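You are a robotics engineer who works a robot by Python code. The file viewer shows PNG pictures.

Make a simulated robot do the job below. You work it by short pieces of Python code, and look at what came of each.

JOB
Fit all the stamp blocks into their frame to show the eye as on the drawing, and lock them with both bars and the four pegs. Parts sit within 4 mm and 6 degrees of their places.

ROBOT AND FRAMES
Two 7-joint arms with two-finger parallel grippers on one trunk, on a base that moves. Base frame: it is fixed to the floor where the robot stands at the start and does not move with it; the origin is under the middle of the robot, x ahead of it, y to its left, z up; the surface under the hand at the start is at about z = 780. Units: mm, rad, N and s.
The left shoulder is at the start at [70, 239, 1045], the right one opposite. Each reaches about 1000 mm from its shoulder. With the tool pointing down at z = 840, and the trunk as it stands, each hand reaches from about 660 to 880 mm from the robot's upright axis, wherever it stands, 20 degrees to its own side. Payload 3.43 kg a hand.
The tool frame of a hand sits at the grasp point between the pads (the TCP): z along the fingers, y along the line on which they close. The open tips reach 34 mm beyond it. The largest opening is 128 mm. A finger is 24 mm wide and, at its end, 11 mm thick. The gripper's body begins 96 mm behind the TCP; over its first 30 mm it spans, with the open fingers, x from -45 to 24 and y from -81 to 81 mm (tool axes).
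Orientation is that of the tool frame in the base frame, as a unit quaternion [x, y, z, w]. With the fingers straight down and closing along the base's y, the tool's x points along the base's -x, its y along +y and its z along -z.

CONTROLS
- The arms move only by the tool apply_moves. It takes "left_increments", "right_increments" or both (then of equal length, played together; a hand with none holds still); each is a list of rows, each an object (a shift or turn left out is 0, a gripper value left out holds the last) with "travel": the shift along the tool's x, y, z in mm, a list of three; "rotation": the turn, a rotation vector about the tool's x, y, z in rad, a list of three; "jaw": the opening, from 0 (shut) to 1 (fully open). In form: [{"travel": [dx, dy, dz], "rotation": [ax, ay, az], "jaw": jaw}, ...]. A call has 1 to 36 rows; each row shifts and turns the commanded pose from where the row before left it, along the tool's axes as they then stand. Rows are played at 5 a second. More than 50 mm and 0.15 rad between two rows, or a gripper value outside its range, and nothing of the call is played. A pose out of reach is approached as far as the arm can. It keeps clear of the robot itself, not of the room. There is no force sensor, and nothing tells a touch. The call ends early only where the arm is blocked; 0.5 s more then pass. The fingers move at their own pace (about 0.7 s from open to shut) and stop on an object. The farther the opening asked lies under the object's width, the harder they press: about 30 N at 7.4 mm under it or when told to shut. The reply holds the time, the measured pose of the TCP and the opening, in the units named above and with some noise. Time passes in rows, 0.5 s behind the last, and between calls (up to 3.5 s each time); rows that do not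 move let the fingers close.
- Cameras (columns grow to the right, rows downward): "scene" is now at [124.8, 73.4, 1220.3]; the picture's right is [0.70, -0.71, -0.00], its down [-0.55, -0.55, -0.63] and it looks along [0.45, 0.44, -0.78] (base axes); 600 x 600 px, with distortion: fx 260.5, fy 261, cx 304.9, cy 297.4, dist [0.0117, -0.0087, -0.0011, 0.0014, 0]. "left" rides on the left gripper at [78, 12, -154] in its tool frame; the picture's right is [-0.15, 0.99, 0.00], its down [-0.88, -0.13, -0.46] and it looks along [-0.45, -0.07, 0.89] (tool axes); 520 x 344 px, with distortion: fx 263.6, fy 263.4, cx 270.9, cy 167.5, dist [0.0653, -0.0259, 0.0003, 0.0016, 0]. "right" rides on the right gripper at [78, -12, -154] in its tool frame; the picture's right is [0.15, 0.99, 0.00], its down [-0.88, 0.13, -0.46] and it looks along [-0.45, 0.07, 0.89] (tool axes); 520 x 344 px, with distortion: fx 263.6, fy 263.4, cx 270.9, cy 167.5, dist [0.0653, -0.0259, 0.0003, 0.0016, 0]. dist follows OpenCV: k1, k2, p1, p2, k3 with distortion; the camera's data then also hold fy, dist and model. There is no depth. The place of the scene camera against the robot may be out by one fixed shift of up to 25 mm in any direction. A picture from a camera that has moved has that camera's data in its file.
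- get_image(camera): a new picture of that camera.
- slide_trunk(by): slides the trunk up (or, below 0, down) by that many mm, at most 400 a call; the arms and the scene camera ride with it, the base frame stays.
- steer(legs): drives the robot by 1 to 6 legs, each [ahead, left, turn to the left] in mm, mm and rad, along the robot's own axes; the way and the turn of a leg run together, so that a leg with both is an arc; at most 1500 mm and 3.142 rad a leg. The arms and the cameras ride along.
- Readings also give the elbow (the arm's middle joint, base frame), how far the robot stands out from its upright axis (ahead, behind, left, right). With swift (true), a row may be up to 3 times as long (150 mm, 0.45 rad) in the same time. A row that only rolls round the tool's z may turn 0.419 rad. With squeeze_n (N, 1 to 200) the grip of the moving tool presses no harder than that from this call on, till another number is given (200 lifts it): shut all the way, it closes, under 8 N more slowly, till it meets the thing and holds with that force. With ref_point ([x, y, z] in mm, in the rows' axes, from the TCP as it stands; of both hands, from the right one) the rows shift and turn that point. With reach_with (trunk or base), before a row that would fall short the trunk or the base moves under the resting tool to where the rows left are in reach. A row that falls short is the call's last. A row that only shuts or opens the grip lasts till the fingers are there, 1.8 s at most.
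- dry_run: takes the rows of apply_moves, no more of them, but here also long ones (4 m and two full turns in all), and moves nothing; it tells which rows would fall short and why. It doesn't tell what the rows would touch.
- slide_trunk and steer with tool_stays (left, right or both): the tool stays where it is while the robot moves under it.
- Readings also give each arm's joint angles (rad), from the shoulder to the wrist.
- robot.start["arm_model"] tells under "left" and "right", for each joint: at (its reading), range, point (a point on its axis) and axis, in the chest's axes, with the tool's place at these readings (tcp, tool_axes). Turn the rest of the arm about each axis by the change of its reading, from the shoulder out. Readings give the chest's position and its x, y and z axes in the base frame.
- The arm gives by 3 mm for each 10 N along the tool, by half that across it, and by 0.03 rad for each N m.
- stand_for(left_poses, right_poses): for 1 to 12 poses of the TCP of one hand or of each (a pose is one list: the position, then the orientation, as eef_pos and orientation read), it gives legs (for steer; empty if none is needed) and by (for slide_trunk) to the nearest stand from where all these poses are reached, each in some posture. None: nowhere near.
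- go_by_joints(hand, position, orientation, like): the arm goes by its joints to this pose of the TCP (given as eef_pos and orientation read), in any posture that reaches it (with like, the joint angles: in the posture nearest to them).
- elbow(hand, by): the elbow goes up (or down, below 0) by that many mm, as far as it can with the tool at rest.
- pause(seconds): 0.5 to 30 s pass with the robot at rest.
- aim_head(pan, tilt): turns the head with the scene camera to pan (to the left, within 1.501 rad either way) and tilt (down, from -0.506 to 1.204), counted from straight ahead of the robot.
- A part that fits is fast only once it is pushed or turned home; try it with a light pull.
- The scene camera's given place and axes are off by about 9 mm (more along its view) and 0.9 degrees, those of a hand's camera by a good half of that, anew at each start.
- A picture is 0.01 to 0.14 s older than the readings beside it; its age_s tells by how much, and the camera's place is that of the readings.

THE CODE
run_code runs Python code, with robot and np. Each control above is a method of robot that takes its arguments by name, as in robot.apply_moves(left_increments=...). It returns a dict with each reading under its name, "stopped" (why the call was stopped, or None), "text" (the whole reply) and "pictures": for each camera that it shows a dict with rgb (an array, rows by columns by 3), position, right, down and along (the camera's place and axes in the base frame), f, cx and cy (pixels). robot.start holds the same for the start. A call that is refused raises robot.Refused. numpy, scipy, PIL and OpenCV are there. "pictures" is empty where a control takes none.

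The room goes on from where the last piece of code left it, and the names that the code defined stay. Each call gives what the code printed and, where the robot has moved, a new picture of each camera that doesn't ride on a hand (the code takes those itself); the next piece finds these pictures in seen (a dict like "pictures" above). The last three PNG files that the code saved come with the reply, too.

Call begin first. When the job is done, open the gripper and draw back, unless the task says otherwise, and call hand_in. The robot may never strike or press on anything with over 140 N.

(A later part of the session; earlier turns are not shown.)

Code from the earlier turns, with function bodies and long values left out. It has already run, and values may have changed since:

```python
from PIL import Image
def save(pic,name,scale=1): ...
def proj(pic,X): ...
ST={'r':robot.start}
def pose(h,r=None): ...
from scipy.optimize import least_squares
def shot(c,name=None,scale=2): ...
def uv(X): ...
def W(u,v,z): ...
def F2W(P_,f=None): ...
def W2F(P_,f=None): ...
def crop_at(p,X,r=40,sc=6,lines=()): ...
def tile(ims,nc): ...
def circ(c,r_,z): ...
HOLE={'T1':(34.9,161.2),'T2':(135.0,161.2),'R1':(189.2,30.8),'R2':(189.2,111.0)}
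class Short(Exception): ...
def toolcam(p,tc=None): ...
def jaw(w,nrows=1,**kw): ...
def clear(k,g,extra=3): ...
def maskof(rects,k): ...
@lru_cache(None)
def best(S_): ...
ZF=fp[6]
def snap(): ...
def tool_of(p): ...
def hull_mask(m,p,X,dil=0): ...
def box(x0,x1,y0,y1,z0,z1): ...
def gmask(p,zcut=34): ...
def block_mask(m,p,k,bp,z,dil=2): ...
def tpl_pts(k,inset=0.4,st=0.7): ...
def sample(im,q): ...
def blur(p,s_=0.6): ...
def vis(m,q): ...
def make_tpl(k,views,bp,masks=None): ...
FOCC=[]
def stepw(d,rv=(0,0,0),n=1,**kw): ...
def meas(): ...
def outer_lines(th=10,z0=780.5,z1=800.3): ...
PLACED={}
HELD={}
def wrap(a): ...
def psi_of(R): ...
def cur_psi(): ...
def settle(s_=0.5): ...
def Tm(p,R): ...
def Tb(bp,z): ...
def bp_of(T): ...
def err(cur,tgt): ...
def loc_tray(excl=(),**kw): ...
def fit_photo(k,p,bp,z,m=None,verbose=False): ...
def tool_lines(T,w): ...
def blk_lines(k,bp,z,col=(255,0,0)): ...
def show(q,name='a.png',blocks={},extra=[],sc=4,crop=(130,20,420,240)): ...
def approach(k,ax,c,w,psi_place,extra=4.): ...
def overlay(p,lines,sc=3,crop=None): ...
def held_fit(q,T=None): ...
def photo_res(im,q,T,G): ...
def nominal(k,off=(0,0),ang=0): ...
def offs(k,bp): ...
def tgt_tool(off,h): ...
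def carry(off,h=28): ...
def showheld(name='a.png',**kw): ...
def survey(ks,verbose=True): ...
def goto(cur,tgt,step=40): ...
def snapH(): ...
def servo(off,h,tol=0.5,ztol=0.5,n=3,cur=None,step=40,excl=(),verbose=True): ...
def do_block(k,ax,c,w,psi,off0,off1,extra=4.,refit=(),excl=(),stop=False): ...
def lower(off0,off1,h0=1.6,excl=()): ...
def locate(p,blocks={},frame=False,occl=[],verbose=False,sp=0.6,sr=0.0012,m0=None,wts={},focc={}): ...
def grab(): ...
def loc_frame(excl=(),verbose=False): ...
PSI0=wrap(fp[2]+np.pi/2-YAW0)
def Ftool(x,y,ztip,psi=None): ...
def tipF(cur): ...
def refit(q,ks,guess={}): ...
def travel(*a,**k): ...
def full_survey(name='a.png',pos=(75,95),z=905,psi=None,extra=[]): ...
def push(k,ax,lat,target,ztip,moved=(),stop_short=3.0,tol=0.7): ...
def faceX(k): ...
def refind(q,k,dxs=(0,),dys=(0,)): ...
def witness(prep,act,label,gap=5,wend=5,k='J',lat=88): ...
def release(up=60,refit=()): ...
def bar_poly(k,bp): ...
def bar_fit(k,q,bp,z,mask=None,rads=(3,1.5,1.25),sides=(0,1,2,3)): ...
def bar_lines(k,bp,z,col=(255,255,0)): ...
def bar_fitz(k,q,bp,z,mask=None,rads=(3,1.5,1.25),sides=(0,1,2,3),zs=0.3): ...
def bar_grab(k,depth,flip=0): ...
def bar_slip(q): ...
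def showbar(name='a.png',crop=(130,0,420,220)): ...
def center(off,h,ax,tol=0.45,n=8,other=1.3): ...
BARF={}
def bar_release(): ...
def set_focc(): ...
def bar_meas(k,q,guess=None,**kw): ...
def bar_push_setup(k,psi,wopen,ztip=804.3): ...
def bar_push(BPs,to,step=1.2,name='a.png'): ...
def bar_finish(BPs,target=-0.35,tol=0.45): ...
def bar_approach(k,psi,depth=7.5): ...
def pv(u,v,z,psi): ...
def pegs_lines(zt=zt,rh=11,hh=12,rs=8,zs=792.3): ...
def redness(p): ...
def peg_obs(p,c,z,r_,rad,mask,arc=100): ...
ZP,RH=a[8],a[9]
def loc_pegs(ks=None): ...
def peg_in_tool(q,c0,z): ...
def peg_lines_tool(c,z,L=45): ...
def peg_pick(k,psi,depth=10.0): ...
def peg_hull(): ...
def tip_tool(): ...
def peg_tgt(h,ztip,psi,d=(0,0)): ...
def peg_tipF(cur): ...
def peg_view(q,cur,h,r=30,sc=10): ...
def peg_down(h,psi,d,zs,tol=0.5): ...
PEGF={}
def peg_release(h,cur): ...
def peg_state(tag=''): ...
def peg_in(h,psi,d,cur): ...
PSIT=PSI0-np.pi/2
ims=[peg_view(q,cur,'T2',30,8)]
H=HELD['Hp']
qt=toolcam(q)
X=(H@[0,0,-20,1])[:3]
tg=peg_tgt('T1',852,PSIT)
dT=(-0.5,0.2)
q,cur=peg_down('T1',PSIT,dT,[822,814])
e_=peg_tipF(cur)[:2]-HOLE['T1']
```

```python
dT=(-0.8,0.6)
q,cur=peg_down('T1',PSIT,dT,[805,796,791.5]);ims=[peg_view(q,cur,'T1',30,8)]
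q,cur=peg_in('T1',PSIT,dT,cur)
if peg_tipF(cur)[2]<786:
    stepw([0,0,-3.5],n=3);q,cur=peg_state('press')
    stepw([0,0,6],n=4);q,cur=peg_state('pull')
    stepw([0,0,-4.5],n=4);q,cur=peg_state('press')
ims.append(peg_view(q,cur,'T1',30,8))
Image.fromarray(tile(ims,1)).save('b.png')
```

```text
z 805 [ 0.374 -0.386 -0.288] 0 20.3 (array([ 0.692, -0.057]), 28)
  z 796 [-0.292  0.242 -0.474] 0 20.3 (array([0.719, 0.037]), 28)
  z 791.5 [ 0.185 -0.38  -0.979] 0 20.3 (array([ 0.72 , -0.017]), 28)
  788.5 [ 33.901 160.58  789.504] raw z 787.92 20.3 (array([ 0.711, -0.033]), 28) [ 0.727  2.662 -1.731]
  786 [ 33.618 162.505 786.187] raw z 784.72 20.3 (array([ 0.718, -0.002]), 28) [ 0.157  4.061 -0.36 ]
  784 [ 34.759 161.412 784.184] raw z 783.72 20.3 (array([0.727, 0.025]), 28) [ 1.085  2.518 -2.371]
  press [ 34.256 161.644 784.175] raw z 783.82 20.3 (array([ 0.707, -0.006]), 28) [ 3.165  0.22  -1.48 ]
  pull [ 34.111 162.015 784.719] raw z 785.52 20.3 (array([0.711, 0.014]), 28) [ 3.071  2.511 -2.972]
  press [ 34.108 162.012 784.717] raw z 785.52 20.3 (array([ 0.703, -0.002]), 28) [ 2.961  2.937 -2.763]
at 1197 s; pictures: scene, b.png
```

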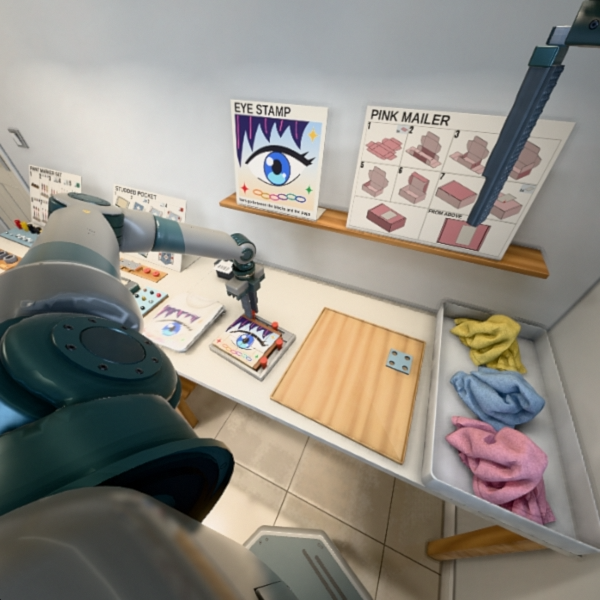

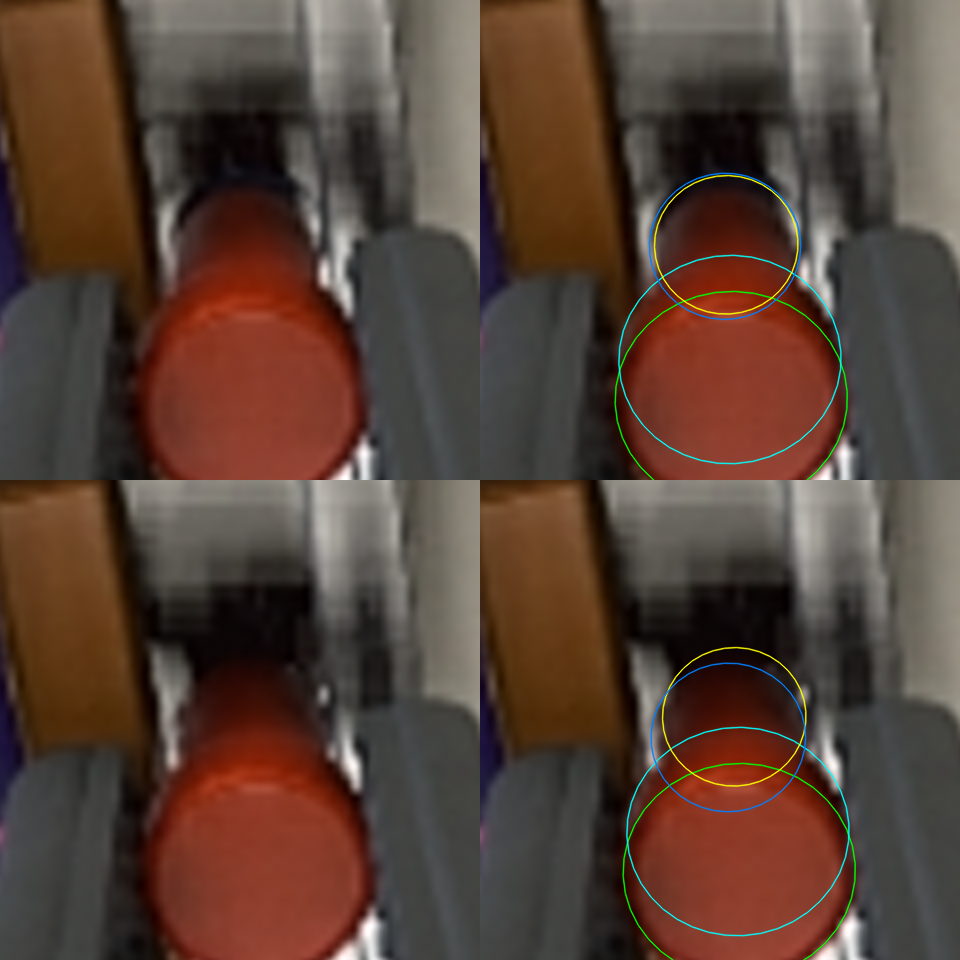

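```python
for dz in (1.5,1.5):
    stepw([0,0,-dz],n=2);q,cur=peg_state('press')
print(ST['r']['text'][:1500] if 'text' in ST['r'] else ST['r'].keys())
```

```text
press [ 34.107 162.017 784.721] raw z 785.52 20.3 (array([0.67 , 0.005]), 28) [ 2.957  3.243 -2.756]
  press [ 34.119 162.014 784.711] raw z 785.52 20.3 (array([ 0.698, -0.027]), 28) [ 2.978  3.436 -2.642]
time: 1199.6
left_eef_pos: [369.6, 613.3, 855.5]
left_orientation: [0.598, 0.801, 0.0, -0.001]
left_gripper_width: 20.3
left_joint angles: [0.677, 1.436, -1.206, 1.508, 1.484, -1.044, -1.208]
left_elbow: [78.0, 601.7, 1261.1]
right_eef_pos: [377.9, 24.3, 1408.4]
right_orientation: [0.0, 1.0, -0.001, -0.001]
right_gripper_width: 128.0
right_joint angles: [1.93, 0.014, -1.087, 1.616, -1.148, 2.007, -1.354]
right_elbow: [411.9, -274.9, 1490.8]
trunk travel left (down, up): [-805.0, 135.0]
robot x, y, heading: [-54.9, -59.7, -0.003]
stands out: [543.0, 299.0, 771.0, 309.0]
chest position: [-53.6, -57.7, 1325.0]
chest axes: [[1.0, 0.0001, -0.002], [-0.0001, 1.0, -0.0013], [0.002, 0.0013, 1.0]]
head pan, tilt: [0.852, 0.752]
at 1200 s; pictures: scene
```

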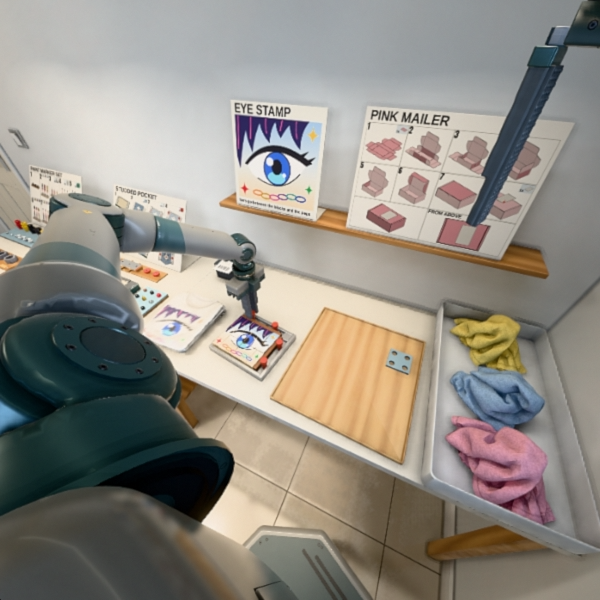

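```python
def loc_weak(sp=4.0,w=0.3):
    p=snap();m0=gmask(p)
    if 'hull' in HELD: hull_mask(m0,toolcam(p),HELD['hull'],3)
    for X in FOCC[2:]: hull_mask(m0,p,X,3)
    q=locate(p,dict(PLACED),frame=True,m0=m0,wts={k:w for k in PLACED},focc=PLACED,sp=sp,sr=0.003);return q,Tm(*tool_of(q))
for i in range(3):
    q2,cur2=loc_weak();print(peg_tipF(cur2),q2['e'],q2['used'])
```

```text
[ 34.128 161.919 784.713] [-1.044  0.735 -0.534  0.001 -0.002  0.   ] ('FLMEAGCNOJHI', 0)
[ 34.119 161.93  784.733] [-1.017  0.709 -0.5    0.001 -0.002  0.   ] ('FLMEAGCNOJHI', 0)
[ 34.119 161.929 784.708] [-0.896  0.661 -0.503  0.002 -0.001 -0.   ] ('FLMEAGCNOJHI', 0)
at 1200 s; pictures: none, as the robot has not moved
```

```python
stepw([0,0,2],n=2);q,cur=peg_state('rest')
Hp4=HELD['Hp'].copy();top=cur[:3,3]+cur[:3,:3]@Hp4[:3,3];z_before=cur[2,3]
def peg_top_xy(q,c0,z):
    m=gmask(q);c=np.array(c0[:2],float);q['red']=redness(q)
    for rad in (3,1.5):
        o=peg_obs(q,c,z,RH,rad,m,70)
        if o is None: return None
        D_,Q,N=o
        c=least_squares(lambda c:((proj(q,np.c_[c+RH*D_,np.full(len(D_),z)])-Q)*N).sum(1),c,loss='cauchy',f_scale=.3).x
    return W2F([*c,z])[0]
print('held',peg_top_xy(q,top,830))
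jaw(31);HELD.clear();q,cur=loc_frame()
print('hand moved',cur[2,3]-z_before,'free',peg_top_xy(q,top,830))
PEGF['T1']=top
save(q,'a.png',2)
```

```text
rest [ 34.118 162.    784.712] raw z 785.51 20.3 (array([ 0.686, -0.037]), 28) [ 1.883  2.622 -2.545]
held [ 34.083 162.158 830.   ]
hand moved -2.88522897188318 free [ 34.219 161.694 830.   ]
at 1202 s; pictures: scene, a.png
```

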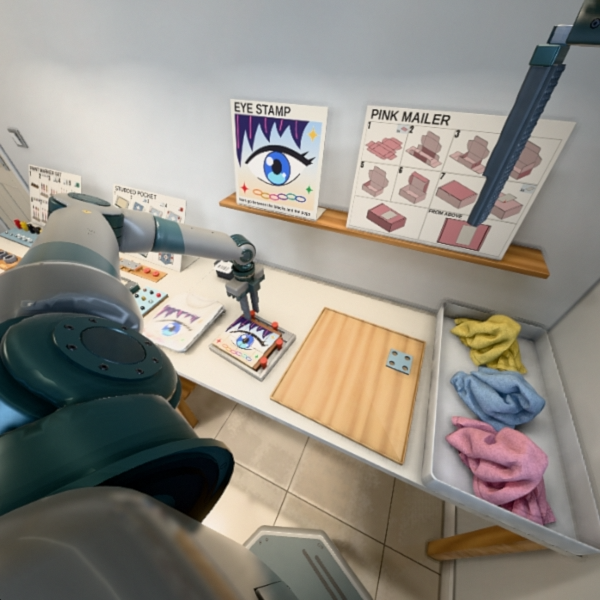

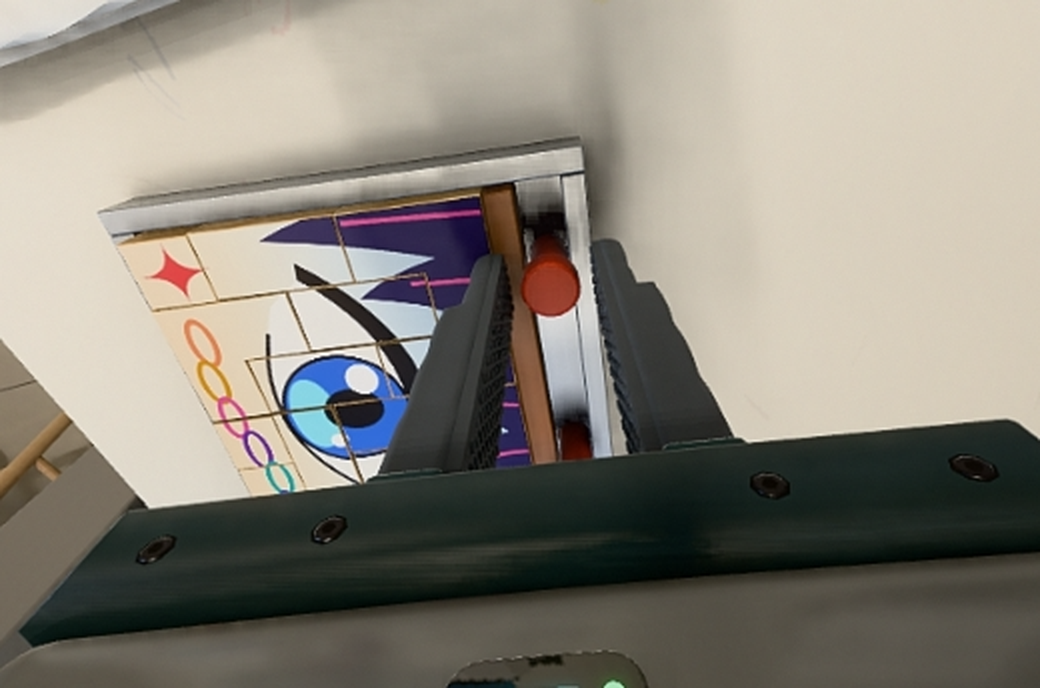

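```python
stepw([0,0,18],n=4);p0=pose('left')[0];stepw([0,0,912-p0[2]],n=2);settle()
set_focc()
for v in PEGF.values(): FOCC.append(np.vstack([circ(v,11,831)[::4],circ(v,11,818)[::4],circ(v,8,ZF)[::4]]))
jaw(110)
VP=[]
for (x,y,psi) in [(40,120,PSIT),(120,120,PSIT),(200,100,PSIT),(170,60,PSI0),(150,150,PSI0),(60,170,PSI0),(110,100,PSI0+np.pi/2-0.1),(40,120,PSI0+np.pi/2-0.1)]:
    try:
        travel(F2W([x,y,905])[0],psi)
    except Short as ex:
        print('short',x,y,psi);break
    q,cur=loc_weak(sp=1.5,w=0.15);VP.append(q);print(x,y,q['used'],q['e'][:3])
Image.fromarray(tile([v['rgb'] for v in VP],2)).save('a.png')
```

```text
40 120 ('FLMEAGCOJHKIBD', 38) [ 0.741 -0.391 -1.069]
120 120 ('FLMEAGCNOJHIBD', 57) [0.409 1.004 0.445]
200 100 ('NOJKIBD', 41) [-0.048 -0.44  -0.922]
170 60 ('FLMEAGNOJHKIBD', 17) [ 0.559 -0.887  0.912]
150 150 ('EAGCHIBD', 61) [-0.905 -0.722  0.704]
60 170 ('EACHIBD', 64) [ 1.59  -0.571  0.285]
110 100 ('FLMEAGCNOJHKIBD', 50) [ 1.233 -0.571 -0.244]
40 120 ('FLMEAGCNJHIB', 39) [ 0.831 -0.557 -0.747]
at 1225 s; pictures: scene, a.png
```

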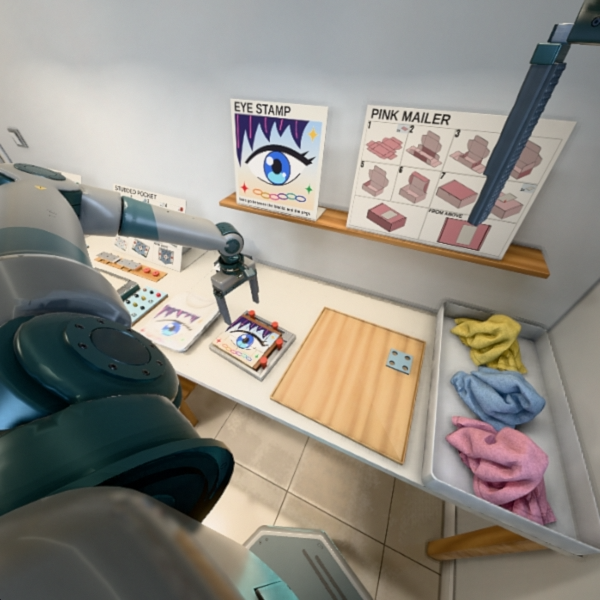

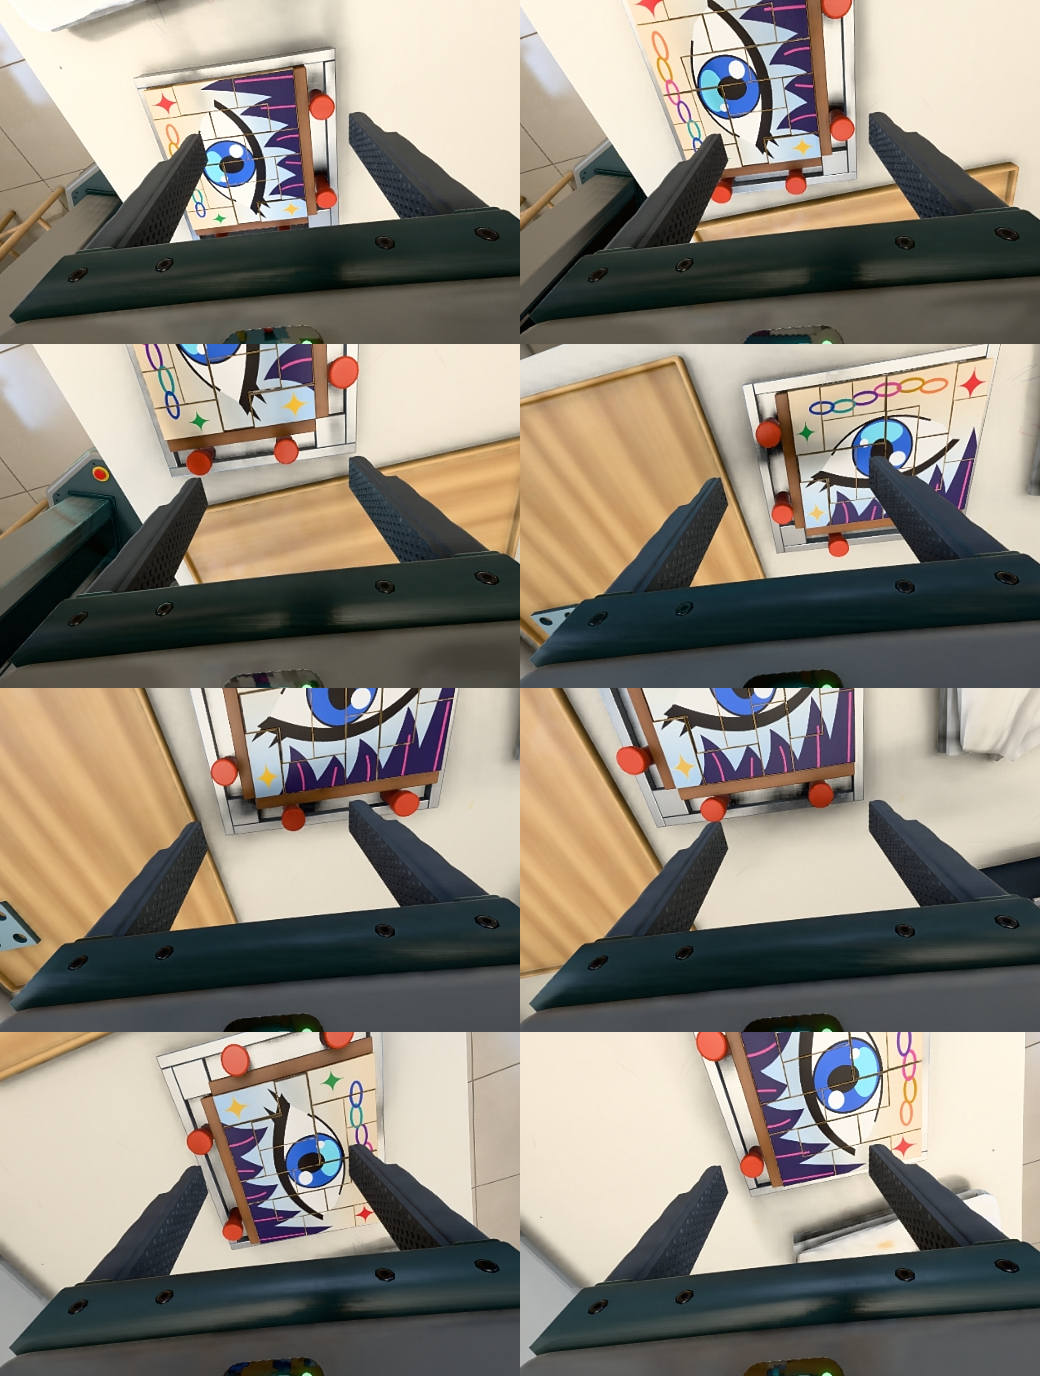

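```python
def fit_peg(h,views):
    c=PEGF[h].copy();c[2]=830
    for rad in (3,1.5,1.5):
        O=[]
        for v in views:
            v['red']=redness(v);o=peg_obs(v,c,c[2],RH,rad,gmask(v),80)
            if o and len(o[0])>20: O.append((v,)+o)
        def ff(c): return np.concatenate([((proj(v,np.c_[c[:2]+RH*D_,np.full(len(D_),c[2])])-Q)*N).sum(1) for v,D_,Q,N in O])
        s_=least_squares(ff,c,loss='cauchy',f_scale=.3);c=s_.x
    return c,len(O),np.std(s_.fun)
for h in HOLE:
    c,k_,sd=fit_peg(h,VP);print(h,W2F(c)[0]-[*HOLE[h],0],k_,round(sd,2))
```

```text
T1 [ -0.151   0.326 828.771] 5 0.43
T2 [ -0.021   0.111 828.931] 8 0.36
R1 [ -0.445   0.899 830.294] 3 0.32
R2 [  0.139  -0.098 829.238] 6 0.42
at 1225 s; pictures: none, as the robot has not moved
```

```python
for (x,y,psi) in [(130,30,PSI0+np.pi/2-0.1),(170,30,PSI0+0.7),(190,70,PSI0),(170,10,PSI0),(190,30,PSI0-0.8),(170,30,PSIT)]:
    travel(F2W([x,y,905])[0],psi)
    q,cur=loc_weak(sp=1.5,w=0.15);VP.append(q);print(x,y,q['used'],q['e'][:3])
for h in HOLE:
    c,k_,sd=fit_peg(h,VP);print(h,W2F(c)[0]-[*HOLE[h],0],k_,round(sd,2))
ims=[]
for v in VP[8:]:
    hw=F2W([*HOLE['R1'],ZF])[0]
    ims.append(crop_at(v,hw+[0,0,22],30,6,[(circ(hw,RH,829.2),(0,255,0)),(circ(hw,8.5,ZF),(0,128,255))]))
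Image.fromarray(tile(ims,3)).save('b.png')
```

```text
130 30 ('FLMEAGCNOJHKIBD', 10) [ 0.21  -0.365  0.132]
170 30 ('FMEGCNOJHKIBD', 5) [ 0.127 -0.19  -0.043]
190 70 ('FLMEAGCNOJHKIBD', 10) [ 0.456 -1.29  -0.449]
170 10 ('FLMCNOJHKIBD', 0) [0.802 0.107 0.394]
190 30 ('EAGCNOJHKIB', 48) [ 0.885 -0.545  0.146]
170 30 ('NOJHKIBD', 51) [-0.017 -0.26  -0.679]
T1 [ -0.146   0.342 828.725] 6 0.42
T2 [ -0.004   0.164 828.83 ] 11 0.32
R1 [  0.172   0.135 828.95 ] 9 0.52
R2 [  0.054  -0.097 829.421] 11 0.45
at 1238 s; pictures: scene, b.png
```

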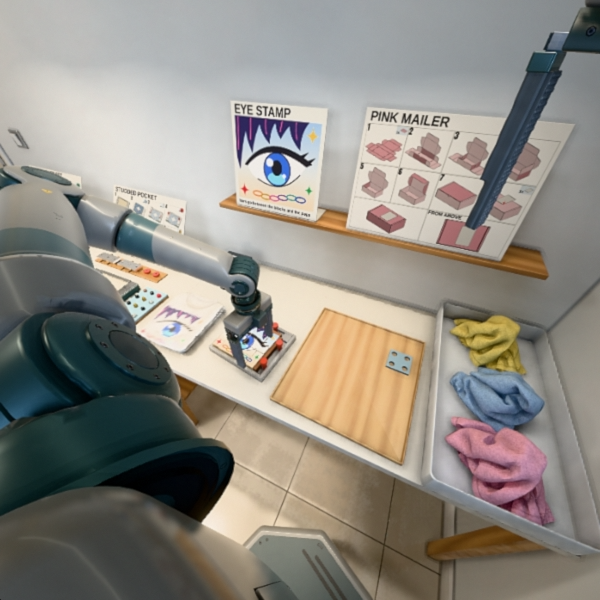

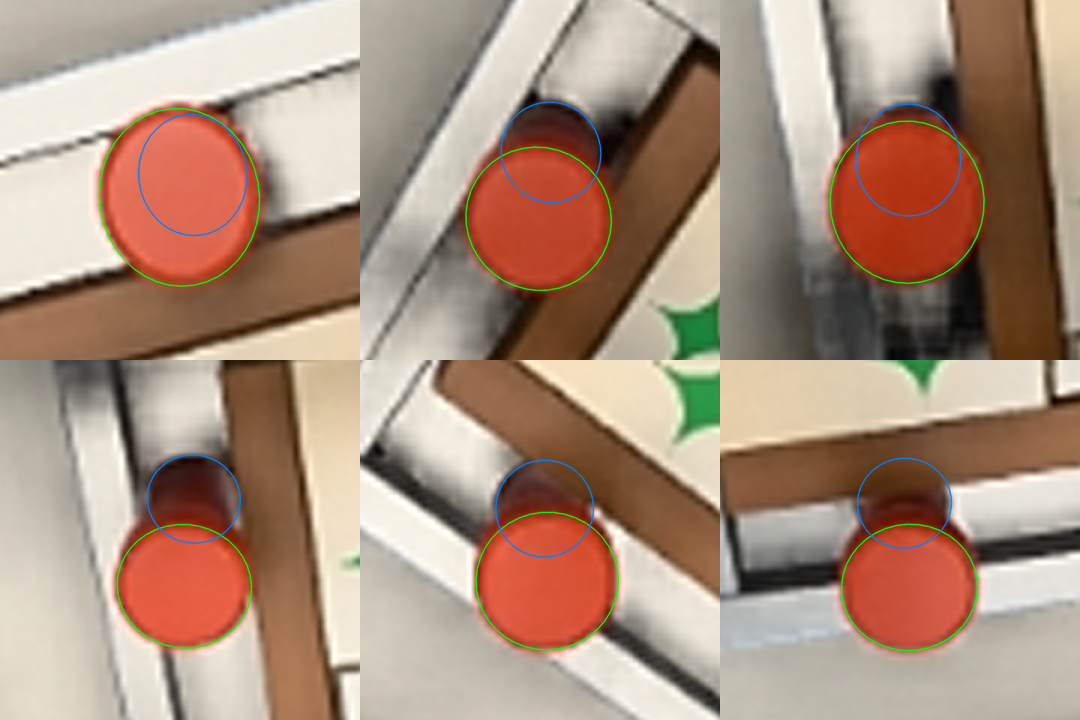

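```python
OLD=dict(PLACED)
stepw([0,0,25]);q=full_survey('a.png',pos=(95,100),z=945)
for k in BARF: bar_meas(k,q)
ps=shot('scene');Image.fromarray(ps['rgb'][85:235,215:345]).resize((780,900),Image.LANCZOS).save('b.png')
```

```text
('', 72) [-0.248  0.259 -0.201]
F [-1.08 -0.25  0.08] (7,1.0); L [-0.48  0.23  0.11] (5,0.4); M [-0.83 -0.17  0.97] (5,0.8); E [-1.53 -0.4  -0.21] (5,1.0); A [-0.92 -0.77  0.06] (7,0.9); G [-1.52 -0.18  0.19] (9,1.0); C [-1.28 -0.86 -0.82] (7,1.0); N [-0.28 -0.3   0.07] (7,0.9); O [-0.6  -0.15  0.24] (6,1.0); J [-0.82 -0.69  0.3 ] (7,1.0); H [-1.83 -0.06 -0.22] (11,1.0); K [-0.62 -0.62  0.13] (4,1.0); I [-2.49 -0.11  0.28] (9,1.0); B [-1.08 -0.62  0.55] (6,1.0); D [-0.72 -0.21  0.25] (5,1.0); 
   bar S [-1.24 -0.25  0.03] [10 50 10 50] 0.19
   bar Lg [-0.62 -0.88  0.28] [48 10 49  0] 0.19
at 1244 s; pictures: scene, a.png, b.png
```

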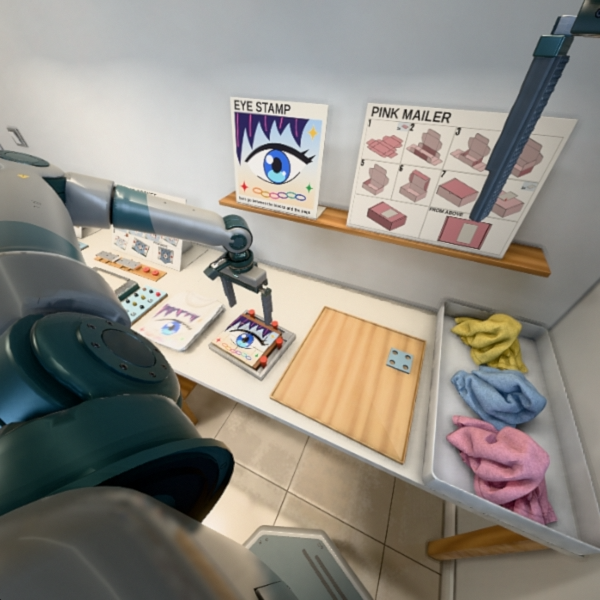

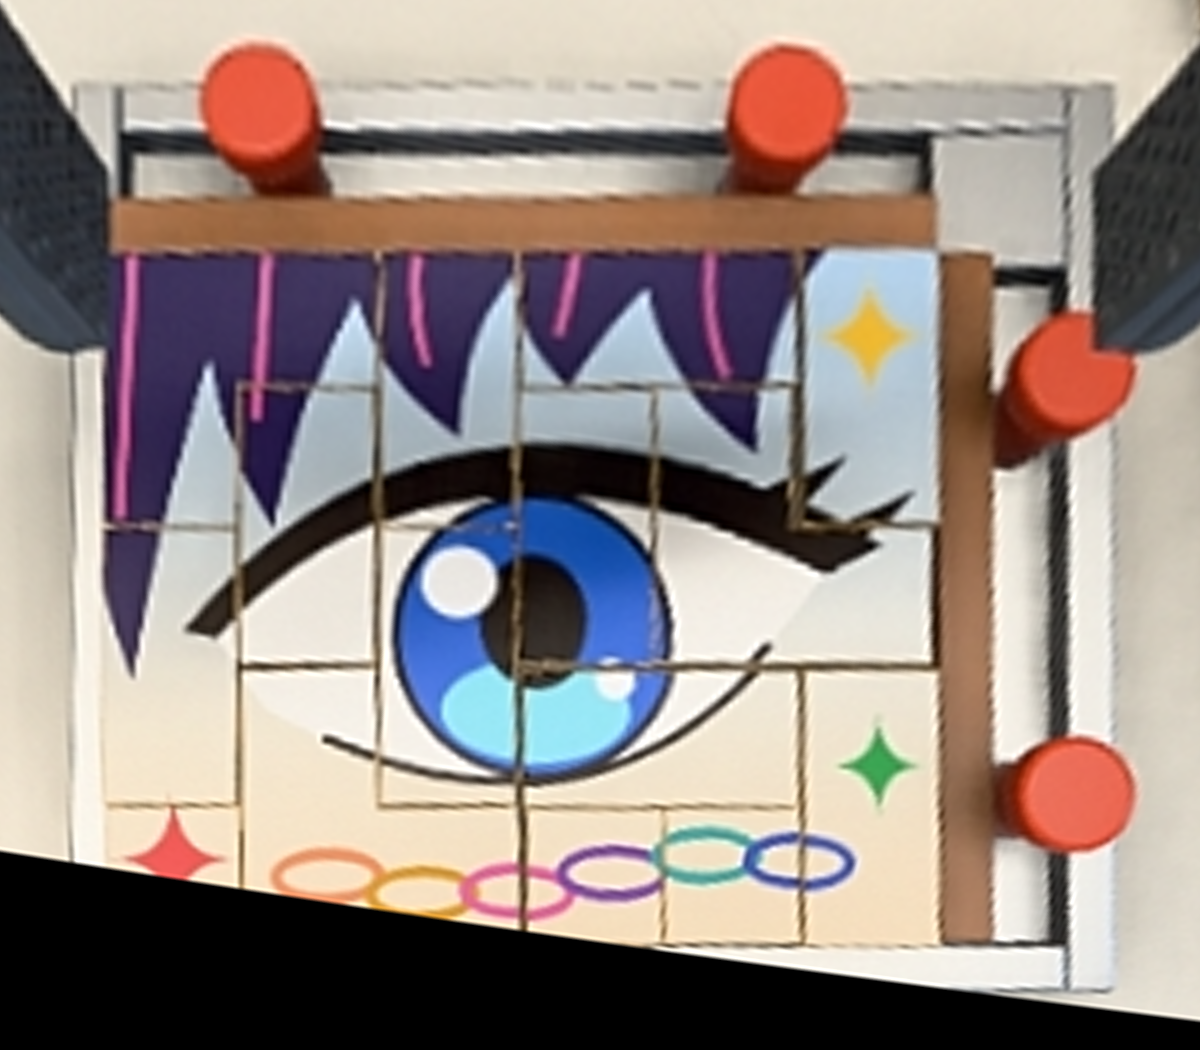

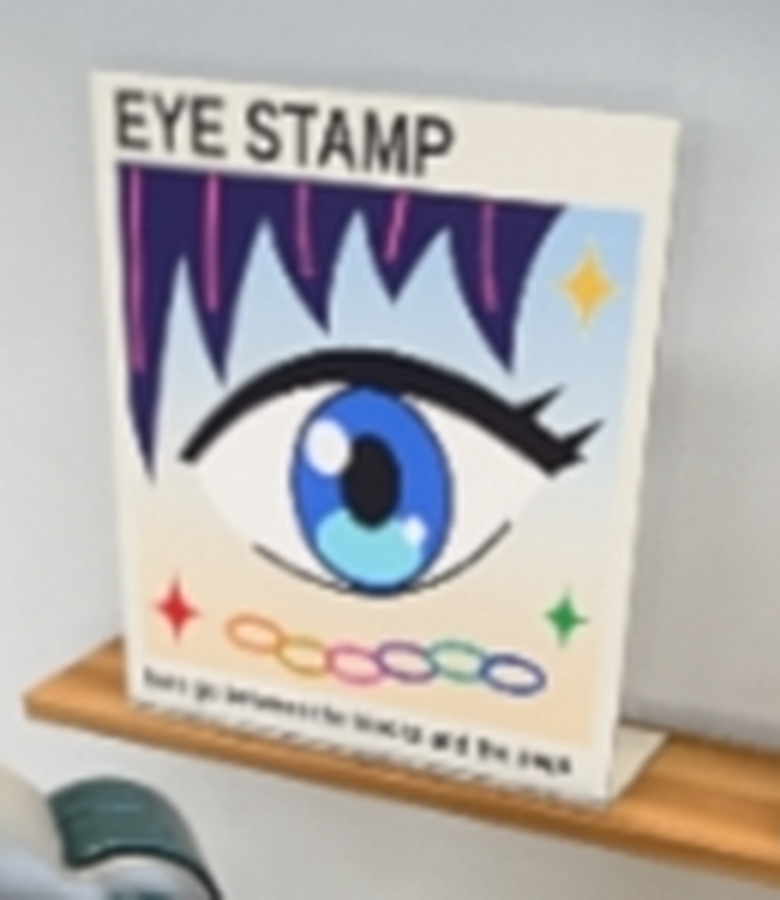

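```python
p0,R0=pose('left');u0=uv(p0)[0];print(u0)
travel(W(u0[0]-20,u0[1],1020),PSI0,128)
travel(W(u0[0]-70,u0[1],1050),PSI0,128)
settle(3.0)
q=snap();save(q,'a.png',2);print(uv(pose('left')[0]),ST['r']['left_gripper_width'],ST['r']['right_gripper_width'])
```

```text
[518.035 357.011 945.5  ]
[[ 448.51   355.111 1050.1  ]] 128.0 128.0
at 1250 s; pictures: scene, a.png
```

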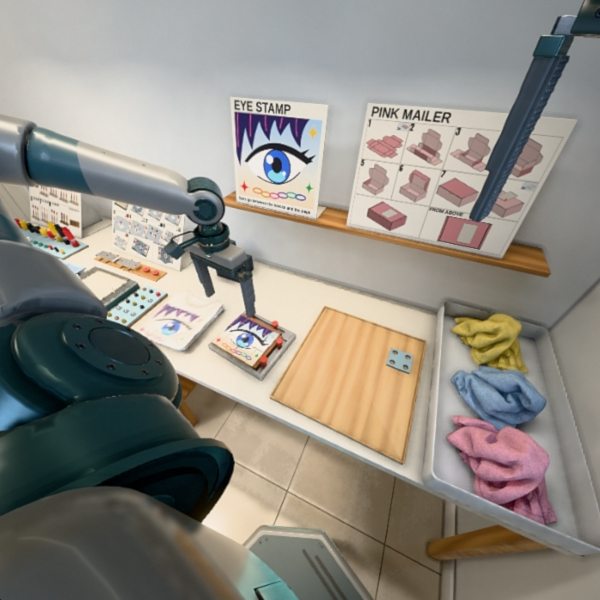

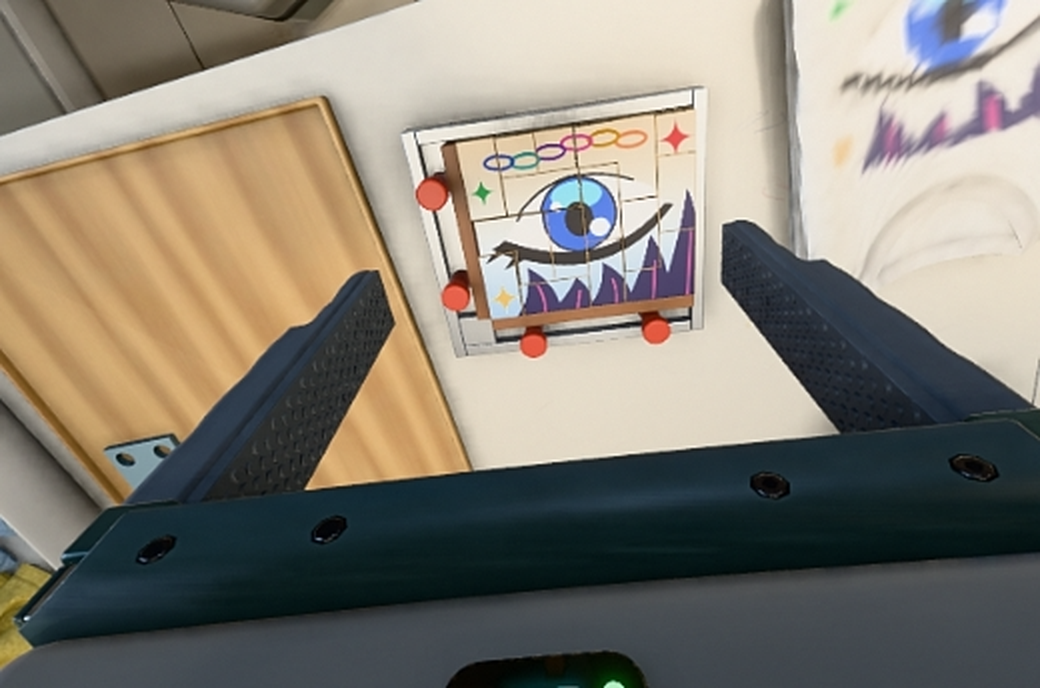

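Request:
hand_in()

```text
Handed in.
```

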